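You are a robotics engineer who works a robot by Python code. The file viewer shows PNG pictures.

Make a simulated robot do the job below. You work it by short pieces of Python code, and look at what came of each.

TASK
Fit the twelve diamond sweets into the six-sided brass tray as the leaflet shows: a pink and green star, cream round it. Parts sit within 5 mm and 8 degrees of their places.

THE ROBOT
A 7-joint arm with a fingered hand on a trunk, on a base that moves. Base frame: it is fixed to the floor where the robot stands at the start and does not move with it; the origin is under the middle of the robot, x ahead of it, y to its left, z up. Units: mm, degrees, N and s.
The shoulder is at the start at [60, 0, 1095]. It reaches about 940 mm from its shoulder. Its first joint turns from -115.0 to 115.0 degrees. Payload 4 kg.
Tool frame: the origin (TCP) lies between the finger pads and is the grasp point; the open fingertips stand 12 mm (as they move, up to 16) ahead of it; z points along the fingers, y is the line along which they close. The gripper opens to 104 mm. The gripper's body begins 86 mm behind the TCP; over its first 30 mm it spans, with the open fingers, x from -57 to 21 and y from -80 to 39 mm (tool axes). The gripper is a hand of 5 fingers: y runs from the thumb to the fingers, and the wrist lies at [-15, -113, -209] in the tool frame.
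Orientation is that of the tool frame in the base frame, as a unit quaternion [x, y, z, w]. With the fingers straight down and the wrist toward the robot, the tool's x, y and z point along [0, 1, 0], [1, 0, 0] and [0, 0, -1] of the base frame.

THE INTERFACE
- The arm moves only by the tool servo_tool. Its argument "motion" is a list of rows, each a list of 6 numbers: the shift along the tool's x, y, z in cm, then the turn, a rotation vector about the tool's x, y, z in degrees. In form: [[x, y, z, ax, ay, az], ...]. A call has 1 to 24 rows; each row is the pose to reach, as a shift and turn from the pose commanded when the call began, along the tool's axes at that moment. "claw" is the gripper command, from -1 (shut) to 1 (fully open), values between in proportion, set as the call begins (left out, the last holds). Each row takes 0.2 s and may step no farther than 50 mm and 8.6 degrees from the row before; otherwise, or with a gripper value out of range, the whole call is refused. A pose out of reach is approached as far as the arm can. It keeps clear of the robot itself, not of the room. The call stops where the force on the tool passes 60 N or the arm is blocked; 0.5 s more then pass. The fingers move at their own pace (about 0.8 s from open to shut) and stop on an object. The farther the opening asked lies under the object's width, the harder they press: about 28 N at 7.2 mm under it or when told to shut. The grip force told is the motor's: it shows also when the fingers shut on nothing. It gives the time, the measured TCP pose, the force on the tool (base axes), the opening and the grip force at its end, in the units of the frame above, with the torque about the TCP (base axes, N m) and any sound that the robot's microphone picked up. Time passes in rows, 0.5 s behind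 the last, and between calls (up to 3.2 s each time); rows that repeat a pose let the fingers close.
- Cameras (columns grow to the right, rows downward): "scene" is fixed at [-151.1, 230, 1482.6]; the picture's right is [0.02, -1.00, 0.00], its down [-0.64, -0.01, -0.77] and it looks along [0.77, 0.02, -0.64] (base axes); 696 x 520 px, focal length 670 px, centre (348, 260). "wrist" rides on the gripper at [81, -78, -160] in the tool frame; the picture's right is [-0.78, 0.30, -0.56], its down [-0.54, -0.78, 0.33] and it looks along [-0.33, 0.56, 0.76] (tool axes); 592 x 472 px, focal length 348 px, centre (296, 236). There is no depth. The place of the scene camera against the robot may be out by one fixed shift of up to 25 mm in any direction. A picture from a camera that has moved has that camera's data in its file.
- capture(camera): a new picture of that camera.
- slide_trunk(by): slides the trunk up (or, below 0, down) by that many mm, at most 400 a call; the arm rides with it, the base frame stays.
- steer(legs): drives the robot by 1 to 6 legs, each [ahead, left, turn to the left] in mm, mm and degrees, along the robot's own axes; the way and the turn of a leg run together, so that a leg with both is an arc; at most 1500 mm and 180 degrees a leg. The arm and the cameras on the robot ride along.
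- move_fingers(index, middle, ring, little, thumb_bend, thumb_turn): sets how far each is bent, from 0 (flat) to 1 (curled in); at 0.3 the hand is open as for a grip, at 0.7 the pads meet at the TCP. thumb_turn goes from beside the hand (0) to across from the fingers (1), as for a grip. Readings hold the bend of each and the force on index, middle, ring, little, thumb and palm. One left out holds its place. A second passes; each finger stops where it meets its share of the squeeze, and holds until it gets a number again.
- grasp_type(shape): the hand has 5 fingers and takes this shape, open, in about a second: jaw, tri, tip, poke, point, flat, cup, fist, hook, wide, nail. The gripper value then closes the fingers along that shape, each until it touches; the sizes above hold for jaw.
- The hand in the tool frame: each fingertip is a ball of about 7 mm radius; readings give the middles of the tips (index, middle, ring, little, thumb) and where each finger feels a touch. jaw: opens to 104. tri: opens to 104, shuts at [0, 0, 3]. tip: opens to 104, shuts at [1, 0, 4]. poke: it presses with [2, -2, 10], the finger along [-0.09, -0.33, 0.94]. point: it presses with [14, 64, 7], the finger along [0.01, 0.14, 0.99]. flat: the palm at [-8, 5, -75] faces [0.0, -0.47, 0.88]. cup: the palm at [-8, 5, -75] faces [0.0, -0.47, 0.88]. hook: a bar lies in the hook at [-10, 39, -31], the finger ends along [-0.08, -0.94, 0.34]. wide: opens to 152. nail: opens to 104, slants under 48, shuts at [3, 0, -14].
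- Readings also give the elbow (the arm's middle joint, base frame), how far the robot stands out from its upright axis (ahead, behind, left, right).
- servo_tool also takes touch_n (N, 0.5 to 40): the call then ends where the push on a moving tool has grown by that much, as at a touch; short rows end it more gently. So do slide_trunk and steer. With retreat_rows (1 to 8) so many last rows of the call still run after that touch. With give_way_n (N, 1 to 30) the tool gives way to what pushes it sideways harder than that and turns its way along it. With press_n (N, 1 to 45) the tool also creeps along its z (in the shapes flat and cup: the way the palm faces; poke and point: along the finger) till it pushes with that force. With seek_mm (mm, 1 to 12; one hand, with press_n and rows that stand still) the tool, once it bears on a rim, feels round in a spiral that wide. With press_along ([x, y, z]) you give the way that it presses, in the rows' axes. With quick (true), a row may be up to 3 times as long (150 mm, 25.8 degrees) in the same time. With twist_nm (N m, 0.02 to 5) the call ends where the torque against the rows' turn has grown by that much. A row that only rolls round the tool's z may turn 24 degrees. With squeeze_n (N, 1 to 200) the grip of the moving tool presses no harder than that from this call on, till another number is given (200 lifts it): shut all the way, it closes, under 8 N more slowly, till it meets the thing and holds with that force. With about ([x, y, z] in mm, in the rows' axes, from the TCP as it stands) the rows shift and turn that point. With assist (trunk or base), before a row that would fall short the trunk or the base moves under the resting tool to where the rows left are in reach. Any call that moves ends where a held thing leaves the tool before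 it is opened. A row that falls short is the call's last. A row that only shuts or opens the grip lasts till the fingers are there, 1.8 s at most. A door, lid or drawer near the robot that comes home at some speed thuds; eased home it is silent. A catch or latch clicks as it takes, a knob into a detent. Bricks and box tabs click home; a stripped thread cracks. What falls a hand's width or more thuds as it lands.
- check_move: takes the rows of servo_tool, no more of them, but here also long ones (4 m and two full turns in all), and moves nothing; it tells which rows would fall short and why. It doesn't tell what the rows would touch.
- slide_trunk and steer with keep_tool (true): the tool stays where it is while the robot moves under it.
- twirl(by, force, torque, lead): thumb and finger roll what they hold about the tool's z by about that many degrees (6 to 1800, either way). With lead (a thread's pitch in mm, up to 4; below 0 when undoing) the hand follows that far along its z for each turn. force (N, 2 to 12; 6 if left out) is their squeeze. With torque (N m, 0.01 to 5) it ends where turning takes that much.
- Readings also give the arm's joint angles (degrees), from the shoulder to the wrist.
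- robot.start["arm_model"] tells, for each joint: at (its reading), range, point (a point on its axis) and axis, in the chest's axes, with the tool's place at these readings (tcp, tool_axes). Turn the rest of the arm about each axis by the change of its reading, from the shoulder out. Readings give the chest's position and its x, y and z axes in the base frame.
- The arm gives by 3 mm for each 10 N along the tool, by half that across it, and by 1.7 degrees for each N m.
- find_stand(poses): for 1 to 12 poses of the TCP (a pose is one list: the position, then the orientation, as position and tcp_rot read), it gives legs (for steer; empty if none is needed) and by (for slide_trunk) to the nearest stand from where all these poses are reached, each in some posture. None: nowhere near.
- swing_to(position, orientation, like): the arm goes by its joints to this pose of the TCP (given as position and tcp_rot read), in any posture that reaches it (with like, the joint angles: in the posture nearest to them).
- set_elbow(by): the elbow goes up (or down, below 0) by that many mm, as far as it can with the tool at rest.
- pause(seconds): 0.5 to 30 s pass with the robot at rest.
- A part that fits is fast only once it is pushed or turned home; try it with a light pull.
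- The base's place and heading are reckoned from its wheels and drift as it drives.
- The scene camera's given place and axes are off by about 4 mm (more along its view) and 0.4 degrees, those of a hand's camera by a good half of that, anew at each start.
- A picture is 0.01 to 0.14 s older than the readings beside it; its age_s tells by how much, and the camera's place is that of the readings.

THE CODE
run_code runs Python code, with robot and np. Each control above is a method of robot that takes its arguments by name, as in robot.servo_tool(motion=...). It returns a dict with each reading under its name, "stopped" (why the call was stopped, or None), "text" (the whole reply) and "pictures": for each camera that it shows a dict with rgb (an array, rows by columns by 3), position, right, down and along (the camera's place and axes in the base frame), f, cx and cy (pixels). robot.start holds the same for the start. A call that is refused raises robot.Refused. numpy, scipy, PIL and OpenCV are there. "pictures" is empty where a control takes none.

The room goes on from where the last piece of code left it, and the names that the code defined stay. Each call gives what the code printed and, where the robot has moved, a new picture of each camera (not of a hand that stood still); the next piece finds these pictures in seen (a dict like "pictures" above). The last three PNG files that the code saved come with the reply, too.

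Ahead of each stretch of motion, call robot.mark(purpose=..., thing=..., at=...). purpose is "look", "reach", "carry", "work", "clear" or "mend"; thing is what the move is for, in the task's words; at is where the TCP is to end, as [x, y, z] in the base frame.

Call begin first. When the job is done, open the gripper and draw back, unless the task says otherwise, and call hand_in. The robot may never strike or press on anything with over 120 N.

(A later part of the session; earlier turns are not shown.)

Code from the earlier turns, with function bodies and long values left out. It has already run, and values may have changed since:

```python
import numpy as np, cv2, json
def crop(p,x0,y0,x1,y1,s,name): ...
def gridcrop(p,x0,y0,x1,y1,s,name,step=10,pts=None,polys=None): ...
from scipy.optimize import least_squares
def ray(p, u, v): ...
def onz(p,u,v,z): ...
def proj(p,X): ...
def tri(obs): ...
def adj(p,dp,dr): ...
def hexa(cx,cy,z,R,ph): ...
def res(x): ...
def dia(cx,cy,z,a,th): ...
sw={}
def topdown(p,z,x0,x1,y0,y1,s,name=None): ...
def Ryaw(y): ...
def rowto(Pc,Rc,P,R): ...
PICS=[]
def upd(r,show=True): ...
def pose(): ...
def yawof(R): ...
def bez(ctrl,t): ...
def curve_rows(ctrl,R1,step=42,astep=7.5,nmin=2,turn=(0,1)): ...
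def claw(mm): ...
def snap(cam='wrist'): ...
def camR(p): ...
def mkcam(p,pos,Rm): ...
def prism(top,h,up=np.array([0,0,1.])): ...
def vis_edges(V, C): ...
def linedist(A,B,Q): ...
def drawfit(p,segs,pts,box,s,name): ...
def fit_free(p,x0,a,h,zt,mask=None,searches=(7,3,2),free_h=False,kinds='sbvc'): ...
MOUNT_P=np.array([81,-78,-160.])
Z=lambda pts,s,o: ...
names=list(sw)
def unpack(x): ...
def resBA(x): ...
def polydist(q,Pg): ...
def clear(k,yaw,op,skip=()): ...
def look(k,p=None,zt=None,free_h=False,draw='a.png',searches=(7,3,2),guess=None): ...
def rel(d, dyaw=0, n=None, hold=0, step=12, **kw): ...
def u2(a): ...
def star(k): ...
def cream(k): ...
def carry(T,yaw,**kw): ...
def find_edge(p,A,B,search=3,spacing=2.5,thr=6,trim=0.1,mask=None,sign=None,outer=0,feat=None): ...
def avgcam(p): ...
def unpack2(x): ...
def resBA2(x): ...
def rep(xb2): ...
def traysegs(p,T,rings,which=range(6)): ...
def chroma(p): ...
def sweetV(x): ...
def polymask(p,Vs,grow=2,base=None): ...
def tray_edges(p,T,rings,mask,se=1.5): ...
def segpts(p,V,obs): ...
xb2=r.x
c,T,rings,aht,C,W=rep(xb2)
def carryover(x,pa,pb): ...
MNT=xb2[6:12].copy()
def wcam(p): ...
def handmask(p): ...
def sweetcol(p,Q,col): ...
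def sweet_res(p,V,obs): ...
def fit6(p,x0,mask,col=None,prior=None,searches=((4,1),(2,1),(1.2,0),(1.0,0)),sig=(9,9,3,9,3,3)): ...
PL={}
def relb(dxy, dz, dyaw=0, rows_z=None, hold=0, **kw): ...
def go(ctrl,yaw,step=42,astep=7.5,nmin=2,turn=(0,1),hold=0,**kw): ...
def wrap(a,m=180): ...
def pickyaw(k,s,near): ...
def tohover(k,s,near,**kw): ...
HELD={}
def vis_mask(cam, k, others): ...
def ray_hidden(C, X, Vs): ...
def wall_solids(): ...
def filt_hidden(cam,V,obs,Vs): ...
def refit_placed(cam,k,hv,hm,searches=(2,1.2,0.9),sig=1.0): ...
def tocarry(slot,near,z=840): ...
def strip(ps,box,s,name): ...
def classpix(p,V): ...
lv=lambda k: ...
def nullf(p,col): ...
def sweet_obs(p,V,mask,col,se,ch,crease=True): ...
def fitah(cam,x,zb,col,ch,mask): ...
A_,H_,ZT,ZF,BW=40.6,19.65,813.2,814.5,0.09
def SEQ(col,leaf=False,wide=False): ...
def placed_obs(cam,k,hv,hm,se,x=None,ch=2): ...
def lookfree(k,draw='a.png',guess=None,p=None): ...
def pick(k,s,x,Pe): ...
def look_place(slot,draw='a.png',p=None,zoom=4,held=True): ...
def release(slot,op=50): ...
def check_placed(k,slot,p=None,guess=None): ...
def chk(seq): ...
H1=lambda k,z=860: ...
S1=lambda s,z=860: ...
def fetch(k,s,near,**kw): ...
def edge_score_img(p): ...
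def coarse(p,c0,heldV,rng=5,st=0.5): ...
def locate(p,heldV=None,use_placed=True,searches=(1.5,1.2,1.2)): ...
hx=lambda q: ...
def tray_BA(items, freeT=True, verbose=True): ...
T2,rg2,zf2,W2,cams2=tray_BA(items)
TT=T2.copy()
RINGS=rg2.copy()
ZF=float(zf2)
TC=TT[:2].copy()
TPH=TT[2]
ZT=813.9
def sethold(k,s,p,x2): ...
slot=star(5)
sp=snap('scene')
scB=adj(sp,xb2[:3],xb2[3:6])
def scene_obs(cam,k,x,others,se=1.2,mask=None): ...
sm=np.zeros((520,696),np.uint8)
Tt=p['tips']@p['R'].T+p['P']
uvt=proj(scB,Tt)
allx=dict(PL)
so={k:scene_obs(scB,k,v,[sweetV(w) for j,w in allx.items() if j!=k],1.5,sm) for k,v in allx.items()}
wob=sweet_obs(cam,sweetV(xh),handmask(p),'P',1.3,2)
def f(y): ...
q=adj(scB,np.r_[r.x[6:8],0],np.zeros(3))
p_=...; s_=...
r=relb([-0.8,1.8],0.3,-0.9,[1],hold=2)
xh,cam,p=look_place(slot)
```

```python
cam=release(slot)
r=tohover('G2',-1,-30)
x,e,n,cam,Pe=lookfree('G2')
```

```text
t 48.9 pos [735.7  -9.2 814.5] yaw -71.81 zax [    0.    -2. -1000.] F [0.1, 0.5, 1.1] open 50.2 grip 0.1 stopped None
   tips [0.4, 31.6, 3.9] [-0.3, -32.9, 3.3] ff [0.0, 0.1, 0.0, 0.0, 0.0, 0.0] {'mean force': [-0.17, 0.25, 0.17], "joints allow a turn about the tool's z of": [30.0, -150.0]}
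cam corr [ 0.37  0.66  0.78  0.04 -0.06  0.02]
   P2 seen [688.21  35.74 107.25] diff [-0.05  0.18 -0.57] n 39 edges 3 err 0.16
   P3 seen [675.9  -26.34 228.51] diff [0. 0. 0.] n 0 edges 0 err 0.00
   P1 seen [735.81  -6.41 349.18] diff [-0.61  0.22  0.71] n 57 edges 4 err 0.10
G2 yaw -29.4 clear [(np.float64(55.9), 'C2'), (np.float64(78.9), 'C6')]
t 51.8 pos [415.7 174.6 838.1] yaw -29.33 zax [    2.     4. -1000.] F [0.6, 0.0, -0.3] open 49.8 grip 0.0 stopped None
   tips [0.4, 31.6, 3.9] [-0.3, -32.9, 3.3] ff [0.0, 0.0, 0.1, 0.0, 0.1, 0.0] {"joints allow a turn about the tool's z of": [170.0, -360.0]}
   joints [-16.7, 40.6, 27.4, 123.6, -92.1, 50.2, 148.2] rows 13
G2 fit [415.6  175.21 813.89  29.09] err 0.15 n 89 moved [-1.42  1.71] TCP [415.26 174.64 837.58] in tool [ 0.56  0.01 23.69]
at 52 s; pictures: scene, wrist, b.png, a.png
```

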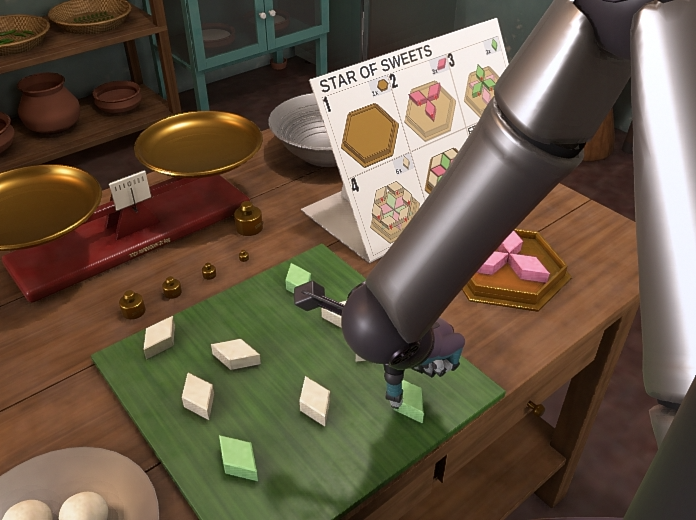

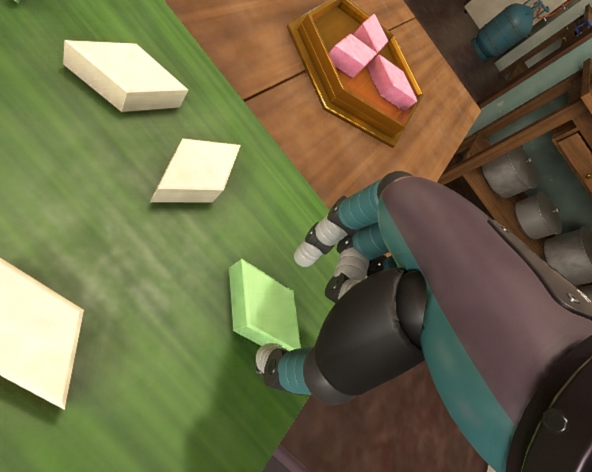

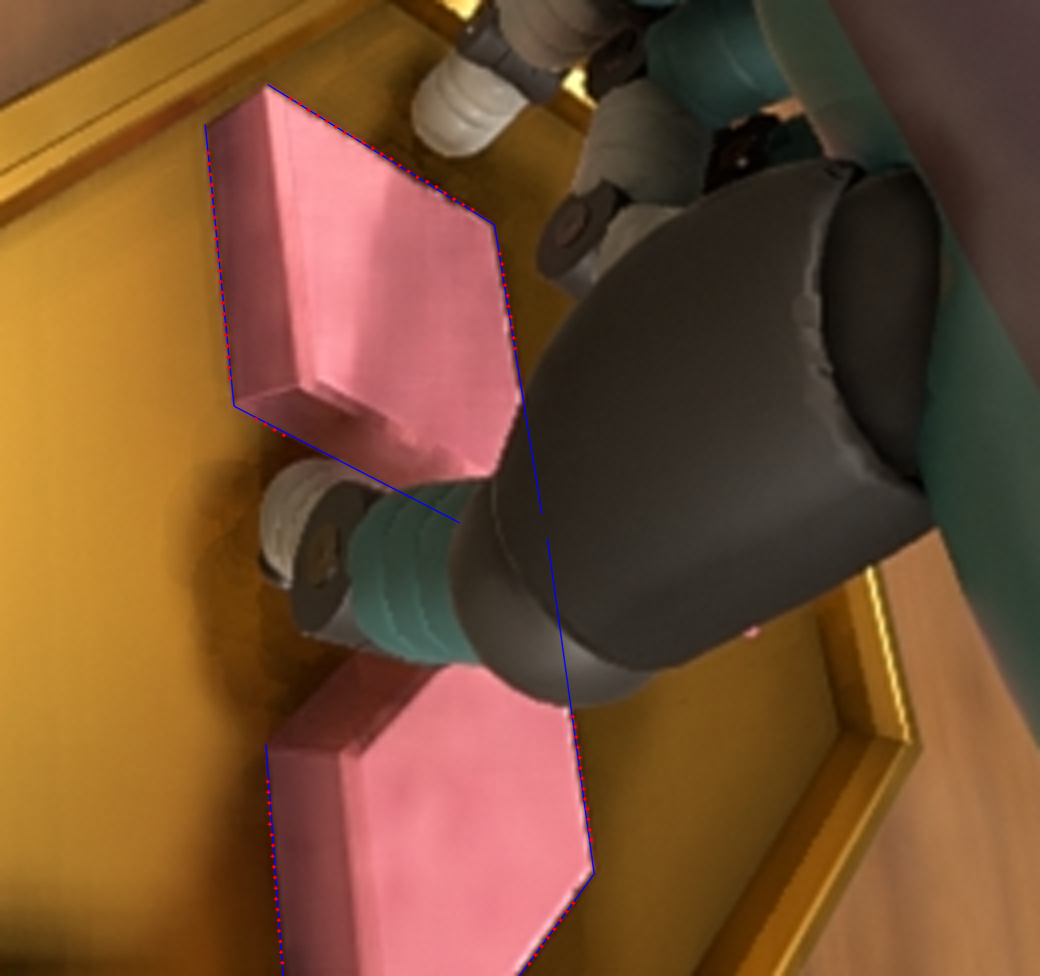

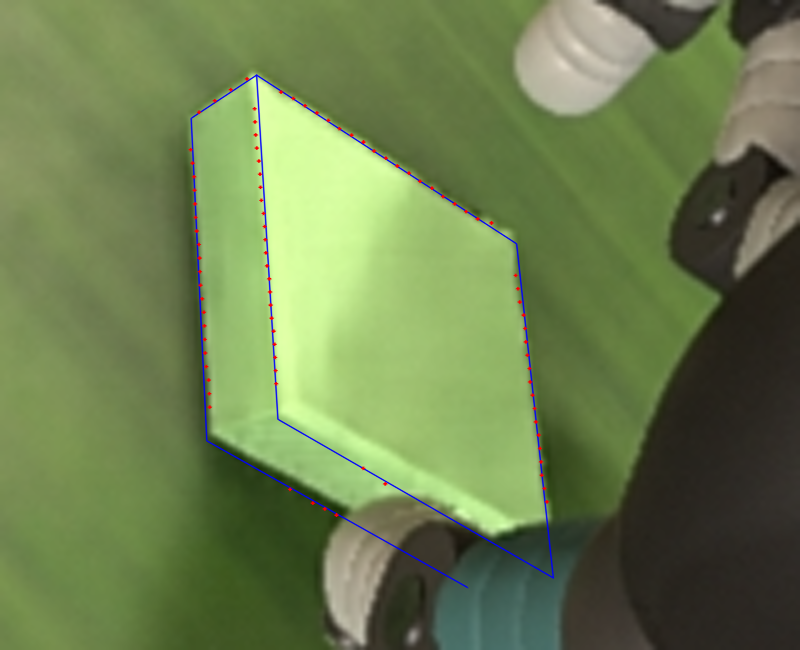

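```python
PL['P1'][:]=[735.85,-6.3,ZF,348.9,0,0]
ZT=813.3;GZ=0.0
SW0={k:np.array(v) for k,v in zip(names,W) if k in sw}
def oldV(v): return prism(dia(v[0],v[1],812.52,40.58,v[2]),18.96)
def leafloc(p,k,guess=None,wide=True):
    c0=wcam(p);hm=handmask(p);ks=[]
    for j in sw:
        v=SW0[j];X=np.r_[v[:2],805]
        if (X-c0['position'])@c0['along']<60: continue
        u=proj(c0,X)[0]
        if j==k or(-10<u[0]<600 and -10<u[1]<480 and not hm[int(np.clip(u[1],0,471)),int(np.clip(u[0],0,591))]): ks.append(j)
    y0=np.array([(SW0[j] if(j!=k or guess is None) else guess) for j in ks]);sg=np.array([[0.3,0.3,0.3] if j!=k else[8,8,8] for j in ks])
    y=np.r_[np.zeros(6),y0.ravel()]
    for se,ch in(((6,1),(3,0)) if wide else((3,0),))+((2,0),(1.3,0),(1.0,0)):
        cam=adj(c0,y[:3],y[3:6]);Y=y[6:].reshape(-1,3)
        obs=[sweet_obs(cam,oldV(v),hm,j[0],se,ch) for j,v in zip(ks,Y)]
        def f(y):
            cam=adj(c0,y[:3],y[3:6]);Y=y[6:].reshape(-1,3)
            o=np.concatenate([sweet_res(cam,oldV(v),ob) for v,ob in zip(Y,obs)]);o=np.sign(o)*np.sqrt(2*0.09*(np.sqrt(1+o*o/0.09)-1))
            return np.r_[o,y[:3]/0.8,y[3:6]/0.15,((Y-y0)/sg).ravel()]
        r=least_squares(f,y);y=r.x
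    cam=adj(c0,y[:3],y[3:6]);i=ks.index(k);v=y[6:].reshape(-1,3)[i];e=sweet_res(cam,oldV(v),obs[i])
    sd=np.sqrt(np.diag(np.linalg.inv(r.jac.T@r.jac)))
    return cam,v,obs[i],(np.median(np.abs(e)) if len(e) else 9),len(e),y[:6],sd[2],ks
def lookfree(k,draw='a.png',guess=None,p=None):
    p=p or snap();cam,v,obs,e,n,d,sdz,ks=leafloc(p,k,guess)
    s_,p_=segpts(cam,oldV(v),obs);cc=proj(cam,np.r_[v[:2],ZT])[0]
    drawfit(cam,s_,p_,(cc[0]-80,cc[1]-65,cc[0]+80,cc[1]+65),5,draw)
    Pe=cam['position']-p['R']@(MOUNT_P+MNT[:3]);x=np.array([v[0],v[1],ZT,v[2],0,0])
    print(k,'fit',v,'err %.2f n %d'%(e,n),'moved',v-SW0[k],'cam',d[:3],'sd %.2f'%sdz,ks,'TCP',Pe,'in tool',p['R'].T@(x[:3]-Pe))
    return x,e,n,cam,Pe
def sethold(k,s,p,x2):
    x3,e,n,cam,Pe=lookfree(k,guess=np.array(x2)[[0,1,3]],p=p)
    print('   rel yaw %.2f'%wrap(x3[3]+60*s-yawof(p['R'])))
    HELD.update(k=k,s=s,x=x3,cam=cam,off=p['R'].T@(x3[:3]-Pe),dth=x3[3]-yawof(p['R']))
    return x3
keep=dict(sw)
for i,k in[(10,'P3'),(11,'P3'),(12,'P3'),(17,'P1'),(18,'P1'),(19,'P1')]:
    SW0[k]=W[names.index(k)];sw[k]=SW0[k];lookfree(k,p=PICS[i]);del sw[k],SW0[k]
x,e,n,cam,Pe=lookfree('G2',p=PICS[-1])
```

```text
P3 fit [319.93 257.48  53.11] err 0.22 n 98 moved [-0.15  0.33 -0.48] cam [0.09 0.56 0.1 ] sd 0.34 ['C1', 'C2', 'C4', 'C5', 'C6', 'G3', 'P3'] TCP [320.75 257.19 837.91] in tool [ 0.23 -0.89 24.61]
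P3 fit [320.11 257.46  53.98] err 0.13 n 111 moved [0.03 0.3  0.39] cam [0.32 0.59 0.17] sd 0.29 ['C1', 'C2', 'C5', 'C6', 'G3', 'P3'] TCP [320.42 256.38 812.71] in tool [ 1.03 -0.45 -0.59]
P3 fit [319.68 257.44  53.07] err 0.18 n 85 moved [-0.4   0.29 -0.52] cam [0.32 0.53 0.18] sd 0.29 ['C1', 'C2', 'C5', 'C6', 'G3', 'P3'] TCP [320.32 256.37 812.63] in tool [ 0.98 -0.77 -0.68]
P1 fit [562.61 362.35  28.34] err 0.13 n 95 moved [-0.32  0.19 -0.28] cam [0.3  0.44 0.33] sd 0.48 ['G1', 'C4', 'P1'] TCP [565.37 362.58 839.51] in tool [-1.59 -2.2  26.22]
P1 fit [562.9  361.81  28.85] err 0.23 n 101 moved [-0.03 -0.36  0.23] cam [-0.13  0.64  0.77] sd 0.52 ['G1', 'P1'] TCP [563.18 360.49 813.15] in tool [ 0.98 -0.93 -0.15]
P1 fit [561.71 362.52  28.05] err 0.12 n 84 moved [-1.21  0.36 -0.57] cam [-0.04  0.55  0.44] sd 0.55 ['G1', 'P1'] TCP [563.02 360.34 812.52] in tool [ 1.17 -2.26 -0.78]
G2 fit [416.65 174.32  30.02] err 0.14 n 97 moved [-0.37  0.82 -0.56] cam [0.67 0.28 0.29] sd 0.36 ['C1', 'C2', 'C6', 'G2'] TCP [415.93 174.91 837.87] in tool [-0.27  0.91 24.57]
at 52 s; pictures: a.png
```

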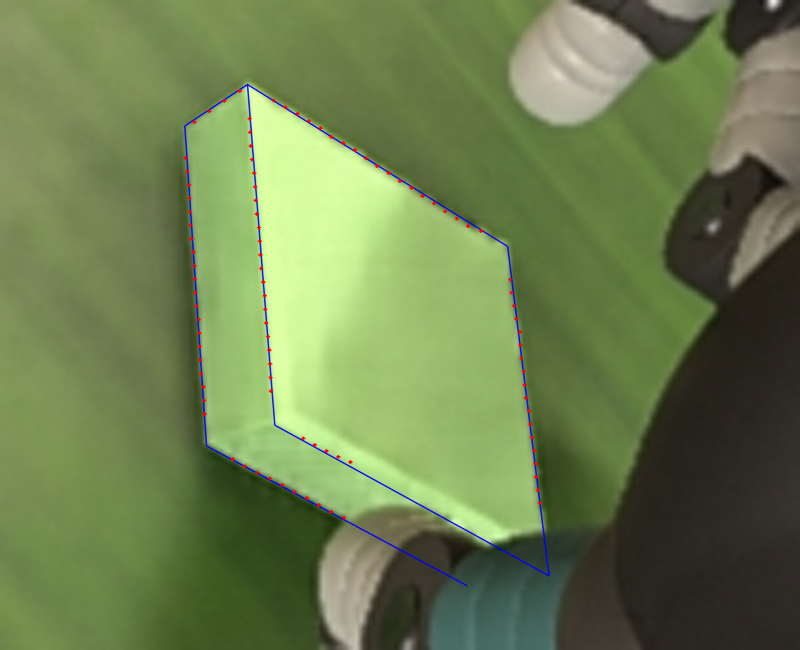

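```python
x[3]=30.4
x3=pick('G2',-1,x,Pe)
if x3 is not None:
    slot=star(0);print(slot)
    r=tocarry(slot,-11.5,z=842)
    xh,cam,p=look_place(slot,draw='b.png')
```

```text
descent [  1.18  -1.2  -24.57] dyaw -0.3
t 53.3 pos [417.7 171.4 814.2] yaw -29.33 zax [    2.     4. -1000.] F [-1.0, 0.6, 0.0] open 49.8 grip 0.0 stopped None
   tips [0.4, 31.6, 3.9] [-0.3, -32.9, 3.3] ff [0.0, 0.0, 0.0, 0.1, 0.0, 0.0] {"joints allow a turn about the tool's z of": [170.0, -360.0]}
G2 fit [416.79 174.13  30.36] err 0.14 n 102 moved [-0.23  0.62 -0.22] cam [ 0.68  0.97 -0.25] sd 0.33 ['C1', 'C2', 'C6', 'G2'] TCP [418.79 173.41 813.68] in tool [-0.35 -2.1   0.38]
t 55.0 pos [417.5 171.1 813.9] yaw -29.33 zax [    2.     4. -1000.] F [0.5, 0.5, -0.2] open 30.9 grip 5.8 stopped None
   tips [0.5, 21.0, 3.2] [0.3, -25.4, 3.4] ff [5.9, 0.0, 0.0, 0.0, 5.7, 0.0] {'mean force': [0.07, 0.04, 0.27], 'touch': [[0.0, 16.4, 3.6], None, None, None, [0.2, -18.3, 2.4]], "joints allow a turn about the tool's z of": [170.0, -360.0]}
G2 fit [417.66 173.61  29.59] err 0.12 n 88 moved [ 0.63  0.1  -1.  ] cam [ 0.67  0.88 -0.33] sd 0.33 ['C1', 'C2', 'C6', 'G2'] TCP [418.58 173.01 813.3 ] in tool [ 0.07 -1.09  0.  ]
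   rel yaw -1.08
[724.87  27.95  48.47]
t 58.3 pos [726.5  28.3 839.8] yaw -10.87 zax [   -1.     2. -1000.] F [-1.0, 0.1, 0.2] open 30.2 grip 5.8 stopped None
   tips [0.5, 21.0, 3.2] [0.3, -25.4, 3.4] ff [5.9, 0.0, 0.1, 0.1, 6.0, 0.0] {'touch': [[0.1, 16.1, 4.7], None, None, None, [0.0, -19.3, 2.5]], "joints allow a turn about the tool's z of": [90.0, -100.0]}
   joints [12.7, 60.2, 26.9, 75.7, -76.7, 26.2, 70.4] rows 13
cam corr [ 0.15 -0.39  0.32  0.07  0.01 -0.  ] ntray 318
held pred [725.75  28.22 840.43  48.19  -0.16   0.17] 
held fit  [725.16  28.51 840.27  48.17  -0.42  -0.28] err 0.26 n 61
held free [725.78  28.17 838.98  48.01  -1.33  -0.46]
to slot [-0.29 -0.56] dyaw 0.30 drop 25.3
   P2 seen [688.29  35.69 108.16] diff [0.03 0.12 0.34] n 65 edges 4
   P3 seen [675.78 -26.07 228.79] diff [-0.12  0.27  0.27] n 44 edges 3
   P1 seen [735.85  -6.3  348.9 ] diff [0. 0. 0.] n 0 edges 0
at 58 s; pictures: scene, wrist, a.png, b.png
```

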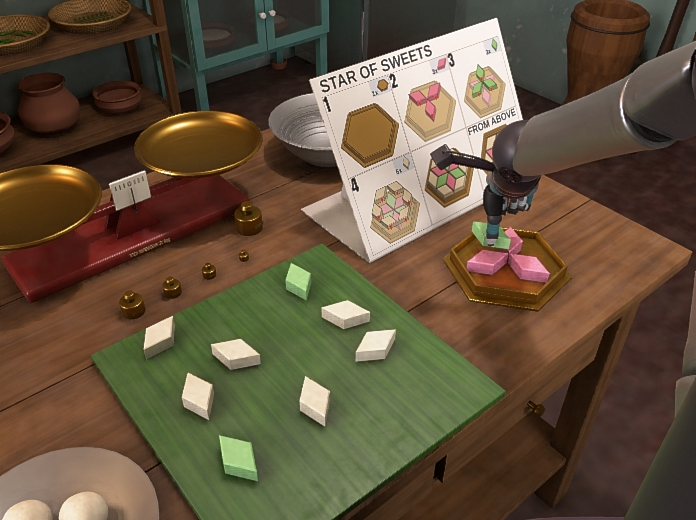

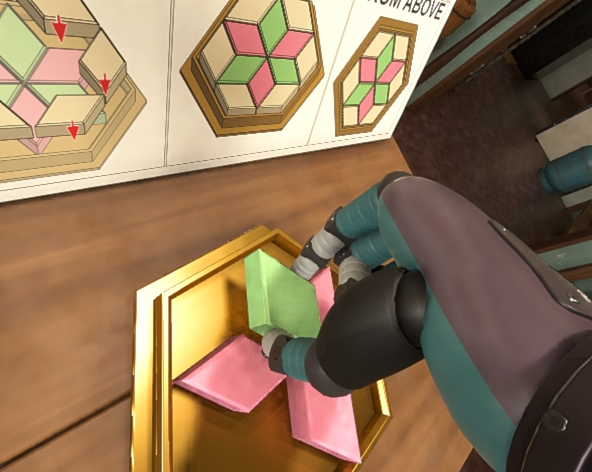

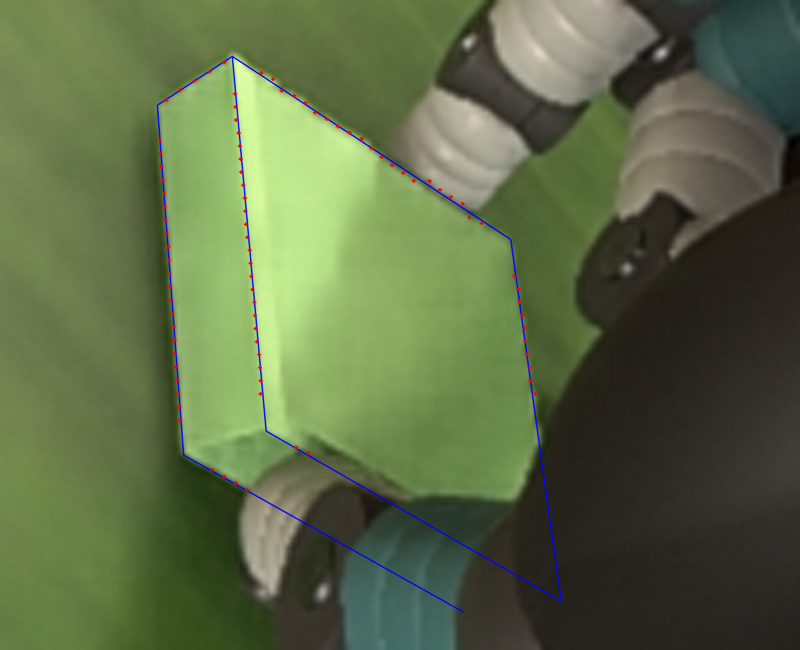

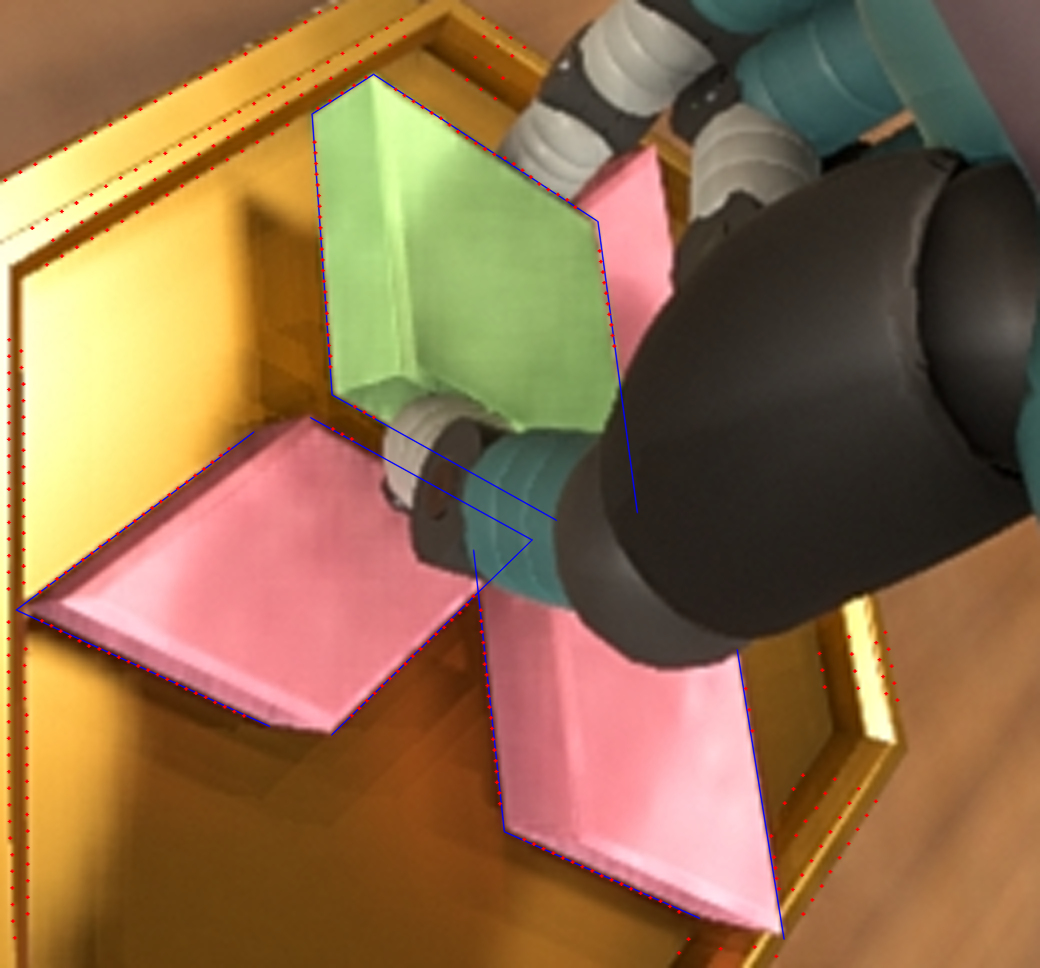

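```python
def gaps(x,skip=()):
    Pg=dia(x[0],x[1],0,A_,x[2])[:,:2];out={}
    def sepd(A,B):
        best=-1e9
        for Pq,Qq in((A,B),(B,A)):
            c=Pq.mean(0)
            for i in range(4):
                e=Pq[(i+1)%4]-Pq[i];n=np.array([e[1],-e[0]])/np.linalg.norm(e);n*=np.sign(n@(Pq[i]-c));best=max(best,((Qq-Pq[i])@n).min())
        return best
    for k,v in PL.items():
        if k in skip: continue
        d=sepd(Pg,dia(v[0],v[1],0,A_,v[3])[:,:2])
        if d<4: out[k]=round(float(d),2)
    for i in range(6):
        d=RINGS[5,0]*np.sqrt(3)/2-((Pg-TC)@u2(TPH-30+60*i)).max()
        if d<4: out['wall%d'%i]=round(float(d),2)
    return out
tg=np.array([724.5,28.2,48.4]);print(gaps(slot),gaps(tg))
est=np.array([725.4,28.35])
r=relb(tg[:2]-est-[0.3,-0.2],-10.5,0.3,[0.2,0.4,0.6,0.8,1],touch_n=1.5,hold=2)
xh,cam,p=look_place(tg);print(gaps(xh[[0,1,3]]))
```

```text
{'P2': 2.12, 'P3': 2.0, 'P1': 0.73, 'wall0': 1.42} {'P2': 1.72, 'P3': 1.55, 'P1': 1.07, 'wall0': 1.48}
t 59.9 pos [725.7  28.3 830.6] yaw -10.23 zax [   -3.     3. -1000.] F [-0.1, -0.7, -0.4] open 28.8 grip 6.1 stopped None
   tips [-0.1, 19.3, 4.2] [-1.2, -24.4, 3.7] ff [6.3, 0.0, 0.0, 0.1, 6.4, 0.2] {'mean force': [-0.05, -0.37, -0.51], 'touch': [[-0.2, 16.6, 4.2], None, None, None, [-1.2, -19.4, 3.2]], "joints allow a turn about the tool's z of": [90.0, -100.0]}
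cam corr [ 0.18 -0.11 -0.19  0.1  -0.   -0.06] ntray 325
held pred [724.53  28.12 830.54  48.78  -0.21   0.18] 
held fit  [723.57  28.06 830.48  50.    -0.68  -0.05] err 0.22 n 59
held free [724.11  27.97 829.4   49.61  -2.24  -0.4 ]
to slot [0.93 0.14] dyaw -1.60 drop 15.5
   P2 seen [688.29  35.67 108.23] diff [0.02 0.11 0.42] n 60 edges 3
   P3 seen [675.7  -26.36 229.15] diff [-0.2  -0.03  0.64] n 60 edges 3
   P1 seen [735.77  -6.39 348.74] diff [-0.08 -0.09 -0.16] n 2 edges 1
{'P2': 0.56, 'P3': 1.55, 'P1': 0.75, 'wall0': 2.22}
at 60 s; pictures: scene, wrist, a.png
```

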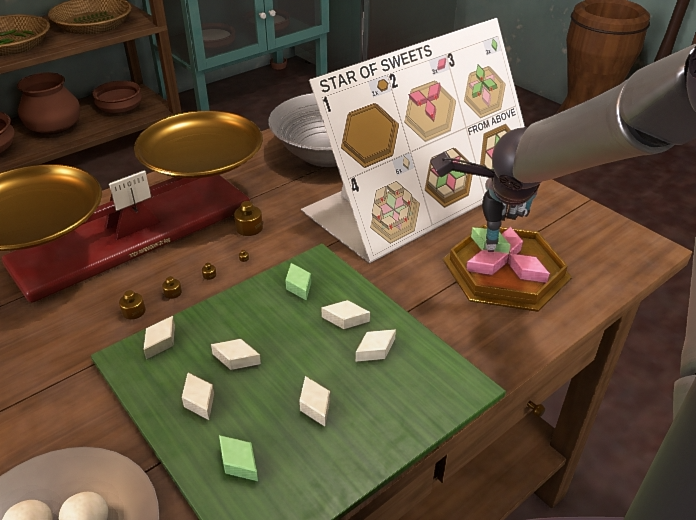

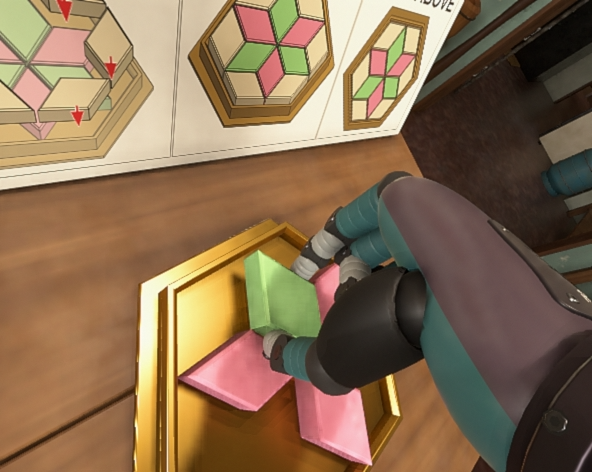

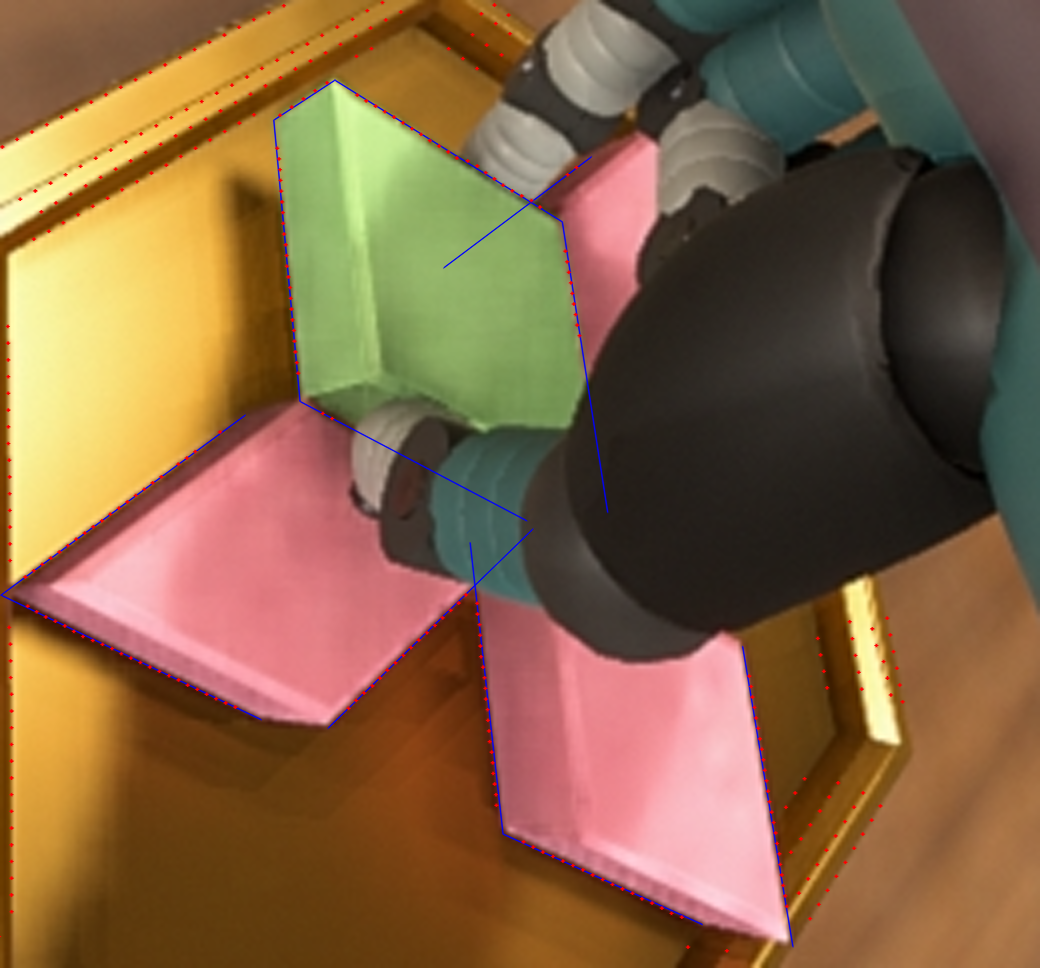

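```python
r=relb([0.7,0.2],-1,-1.2,[1,2,3,4,5,4],touch_n=1.5,retreat_rows=1)
xh,cam,p=look_place(tg);print(gaps(xh[[0,1,3]]))
```

```text
t 61.6 pos [725.6  28.2 829.2] yaw -11.45 zax [   -6.     1. -1000.] F [0.9, -0.1, -0.5] open 29.1 grip 6.5 stopped stopped in row 6: the force on the tool changed by as much as was asked; the commanded pose now lies on the row's line, as far along as the tool got
   tips [0.1, 21.1, 5.0] [-1.2, -24.4, 3.7] ff [6.4, 0.0, 0.1, 0.0, 7.1, 0.0] {'touch': [[0.1, 15.9, 4.3], None, None, None, [0.3, -19.6, 3.8]], "joints allow a turn about the tool's z of": [90.0, -100.0], 'stopped in row 6': "the force on the tool changed by as much as was asked; the commanded pose now lies on the row's line, as far along as the tool got"}
cam corr [-0.01  0.23 -0.33  0.08  0.02 -0.  ] ntray 330
held pred [724.99  29.02 828.1   47.59  -0.2    0.3 ] 
held fit  [724.34  29.24 828.02  48.31  -0.95  -0.  ] err 0.25 n 59
held free [725.05  29.   826.58  48.21  -2.57  -0.81]
to slot [ 0.16 -1.04] dyaw 0.09 drop 13.0
   P2 seen [688.37  35.79 108.13] diff [0.11 0.23 0.32] n 56 edges 3
   P3 seen [675.93 -25.86 228.28] diff [ 0.03  0.47 -0.24] n 36 edges 2
   P1 seen [735.76  -6.4  348.72] diff [-0.09 -0.1  -0.18] n 3 edges 1
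{'P2': 1.37, 'P3': 2.27, 'P1': 2.09, 'wall0': 0.81}
at 62 s; pictures: scene, wrist, a.png
```

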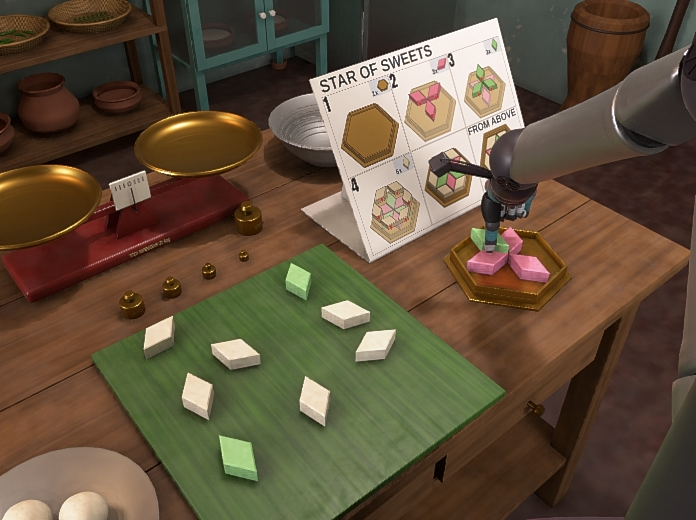

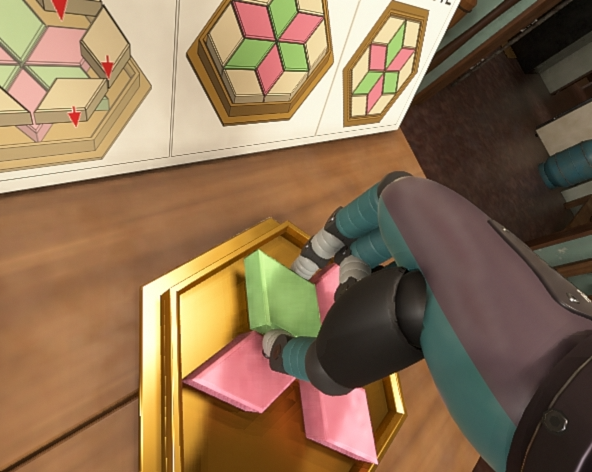

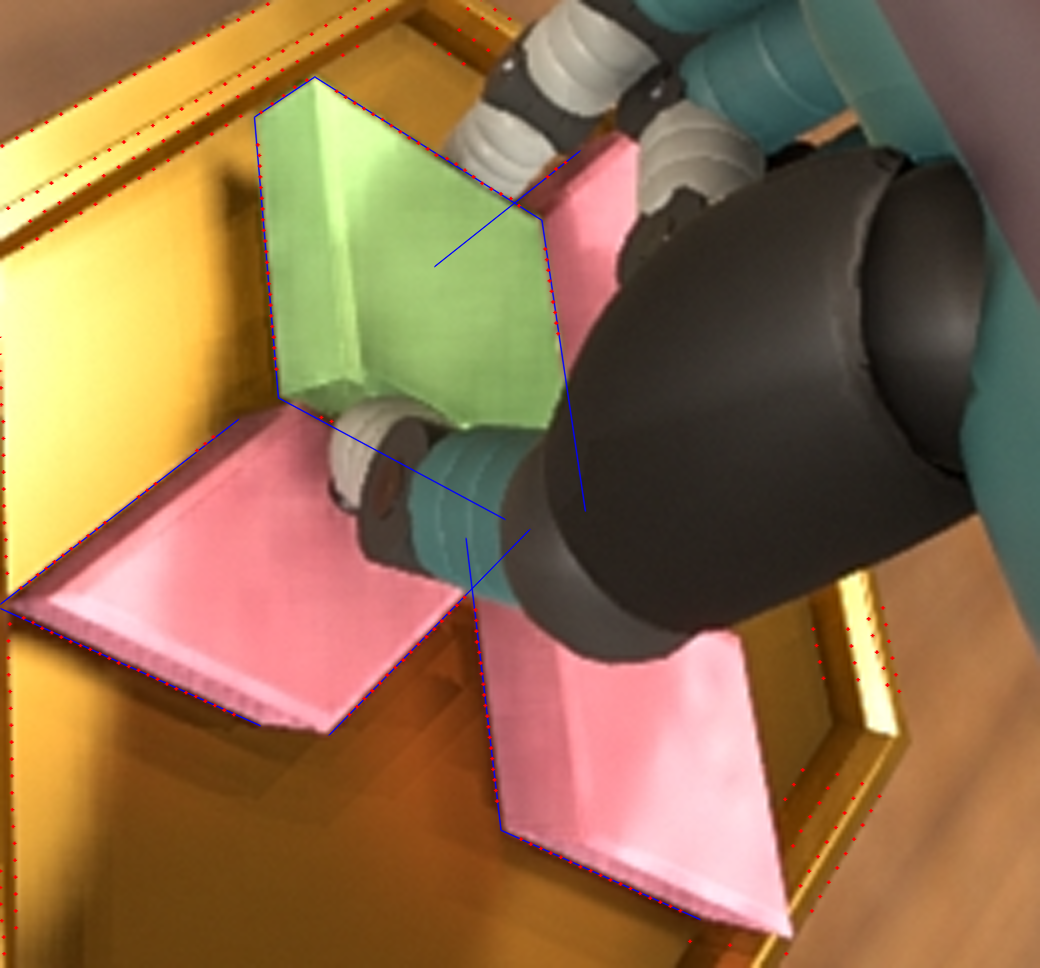

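```python
r=relb([0,-0.4],0.9,0,[1],hold=2)
cam=release(np.array([724.6,28.6,48.4]),op=44)
print(gaps(PL['G2'][[0,1,3]],skip=['G2']))
sp=snap('scene');crop(sp,440,200,580,315,8,'a.png')
```

```text
t 62.3 pos [725.   28.3 827.8] yaw -11.45 zax [   -6.     1. -1000.] F [-0.1, 0.4, 0.5] open 29.1 grip 5.8 stopped None
   tips [0.1, 21.1, 5.0] [-1.2, -24.4, 3.7] ff [6.5, 0.1, 0.0, 0.0, 6.4, 0.0] {'mean force': [-0.19, 0.19, -0.51], 'touch': [[-0.5, 15.8, 4.3], None, None, None, [-1.4, -18.6, 3.4]], "joints allow a turn about the tool's z of": [90.0, -100.0]}
t 63.8 pos [725.1  28.3 828. ] yaw -11.45 zax [   -6.     1. -1000.] F [0.5, -0.4, -0.4] open 43.4 grip 0.0 stopped None
   tips [-0.4, 29.5, 4.5] [-0.3, -30.1, 2.8] ff [0.0, 0.1, 0.0, 0.0, 0.0, 0.1] {'mean force': [0.06, 0.13, -0.23], "joints allow a turn about the tool's z of": [90.0, -100.0]}
cam corr [-0.27  0.45  0.92  0.07  0.02  0.02]
   P2 seen [688.26  35.66 108.05] diff [-0.    0.09  0.23] n 58 edges 4 err 0.06
   P3 seen [675.49 -26.71 229.34] diff [-0.41 -0.37  0.82] n 56 edges 3 err 0.35
   P1 seen [735.86  -6.29 349.43] diff [0.01 0.01 0.53] n 4 edges 1 err 0.06
   G2 seen [723.53  27.84  48.74] diff [-1.07 -0.76  0.34] n 59 edges 3 err 0.16
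{'P2': 0.78, 'P3': 0.96, 'P1': 1.1, 'wall0': 2.4}
at 64 s; pictures: scene, wrist, b.png, a.png
```

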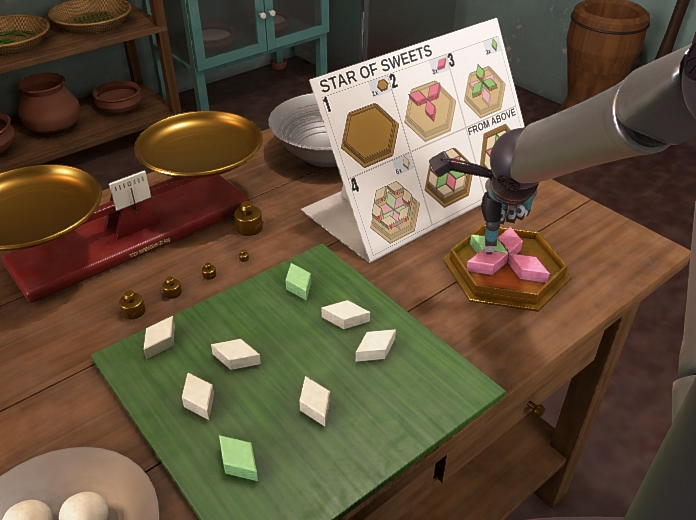

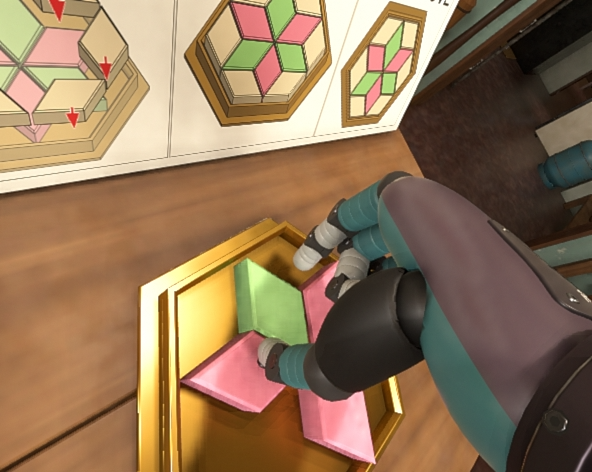

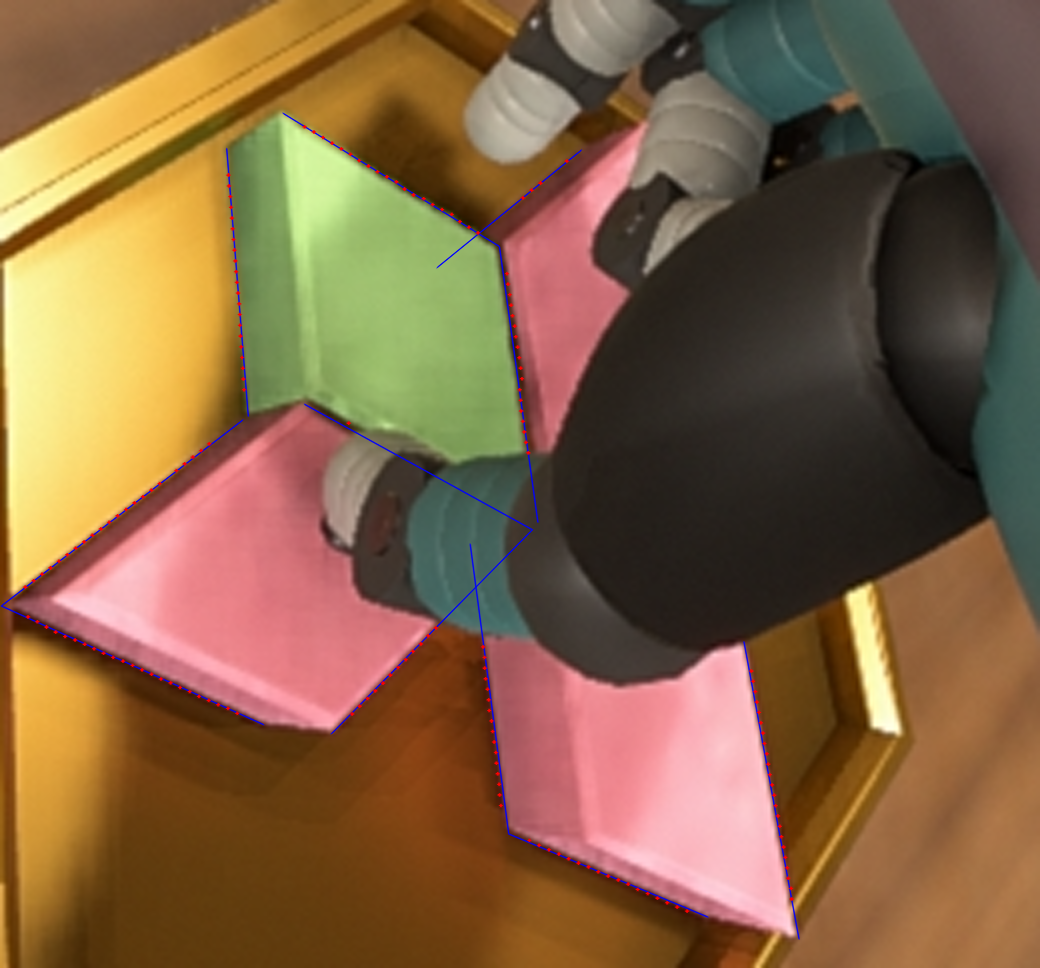

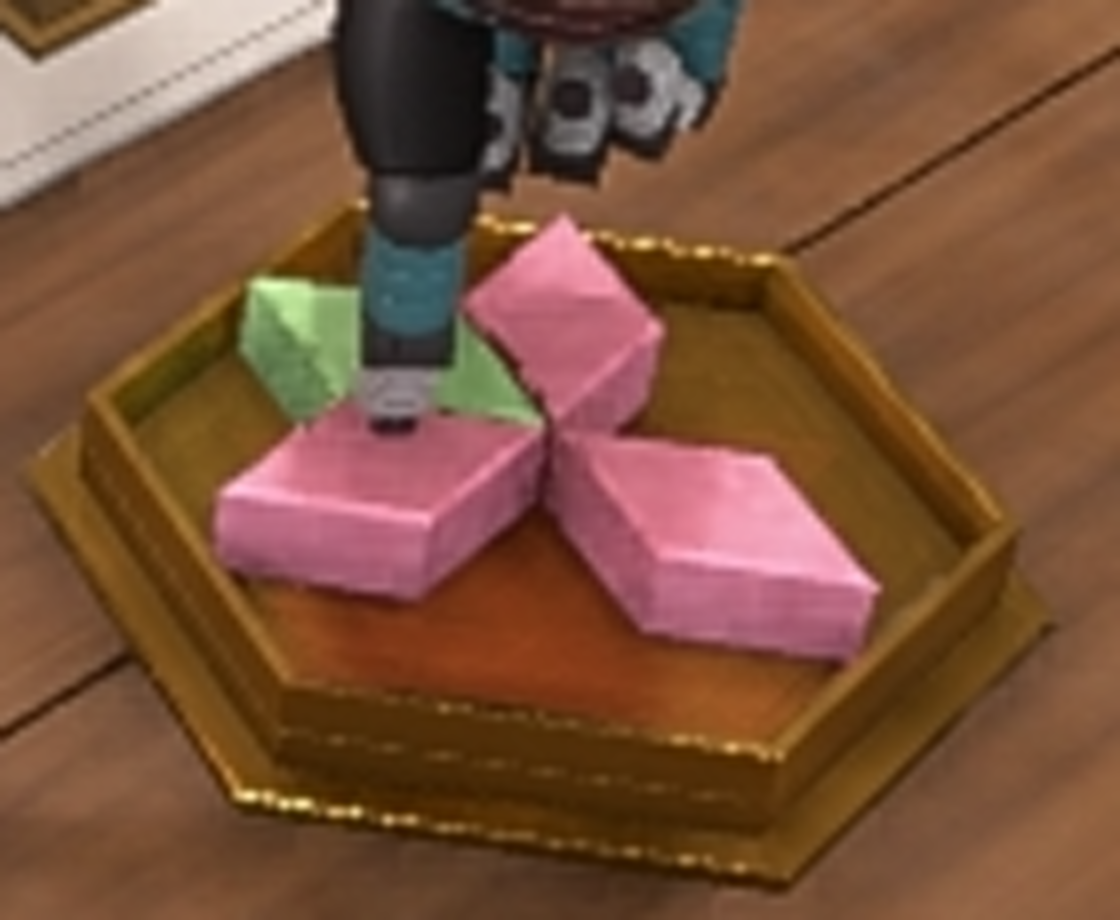

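```python
PL['G2'][[0,1,3]]=[723.65,27.85,48.7]
def fetch(k,s,near,**kw):
    r=tohover(k,s,near,claw=claw(50),**kw)
    if r['stopped']: return None
    x,e,n,cam,Pe=lookfree(k)
    if n<45 or e>0.3 or np.linalg.norm(x[:2]-sw[k][:2])>4 or abs(wrap(x[3]-sw[k][2]))>3: print('CHECK');return None
    x[3]=0.5*(x[3]+sw[k][2]);sw[k]=x[[0,1,3]]
    return pick(k,s,x,Pe)
x3=fetch('G3',-1,-13)
```

```text
G3 yaw -13.3 clear [(np.float64(53.8), 'C5'), (np.float64(92.0), 'C5')]
t 67.5 pos [326.4 375.8 836.3] yaw -13.81 zax [    6.    -1. -1000.] F [0.2, 0.8, -0.2] open 49.1 grip 0.0 stopped None
   tips [0.6, 32.2, 4.3] [0.6, -33.4, 2.3] ff [0.0, 0.1, 0.0, 0.0, 0.0, 0.0] {"joints allow a turn about the tool's z of": [140.0, -320.0]}
   joints [-42.1, 49.6, 33.6, 106.8, -82.0, 62.1, 142.4] rows 17
G3 fit [324.66 375.58  46.16] err 0.26 n 96 moved [-0.52  0.58 -0.53] cam [ 0.36 -0.09  0.35] sd 0.46 ['G1', 'C1', 'C3', 'C4', 'C5', 'G3'] TCP [326.57 376.27 836.79] in tool [-1.14 -1.82 23.48]
descent [ -1.3   -1.14 -23.49] dyaw 0.2
t 69.0 pos [326.1 374.2 810.3] yaw -13.23 zax [    7.    -2. -1000.] F [-0.1, 0.0, -0.2] open 49.1 grip 0.0 stopped None
   tips [0.6, 32.2, 4.3] [0.6, -33.4, 2.3] ff [0.0, 0.0, 0.0, 0.0, 0.0, 0.1] {"joints allow a turn about the tool's z of": [140.0, -330.0]}
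G3 fit [325.19 375.26  46.68] err 0.18 n 104 moved [ 0.    0.25 -0.01] cam [0.27 0.83 0.68] sd 0.42 ['G1', 'C1', 'C2', 'C4', 'C5', 'G3'] TCP [326.71 375.2  811.78] in tool [-0.3  -1.48 -1.53]
t 70.6 pos [325.9 374.1 810.3] yaw -13.23 zax [    7.    -2. -1000.] F [1.3, 0.3, -0.6] open 31.9 grip 5.5 stopped None
   tips [-0.3, 20.3, 3.9] [0.3, -25.1, 3.3] ff [5.6, 0.1, 0.1, 0.0, 5.7, 0.0] {'mean force': [-0.06, -0.11, 0.12], 'touch': [[-0.1, 16.3, 4.0], None, None, None, [-0.4, -19.4, 3.4]], "joints allow a turn about the tool's z of": [140.0, -330.0]}
G3 fit [325.46 375.25  46.39] err 0.19 n 77 moved [ 0.28  0.24 -0.3 ] cam [0.32 0.79 0.38] sd 0.44 ['G1', 'C1', 'C2', 'C4', 'C5', 'G3'] TCP [326.56 375.06 811.49] in tool [-0.06 -1.1  -1.82]
   rel yaw -0.37
at 71 s; pictures: scene, wrist, a.png
```

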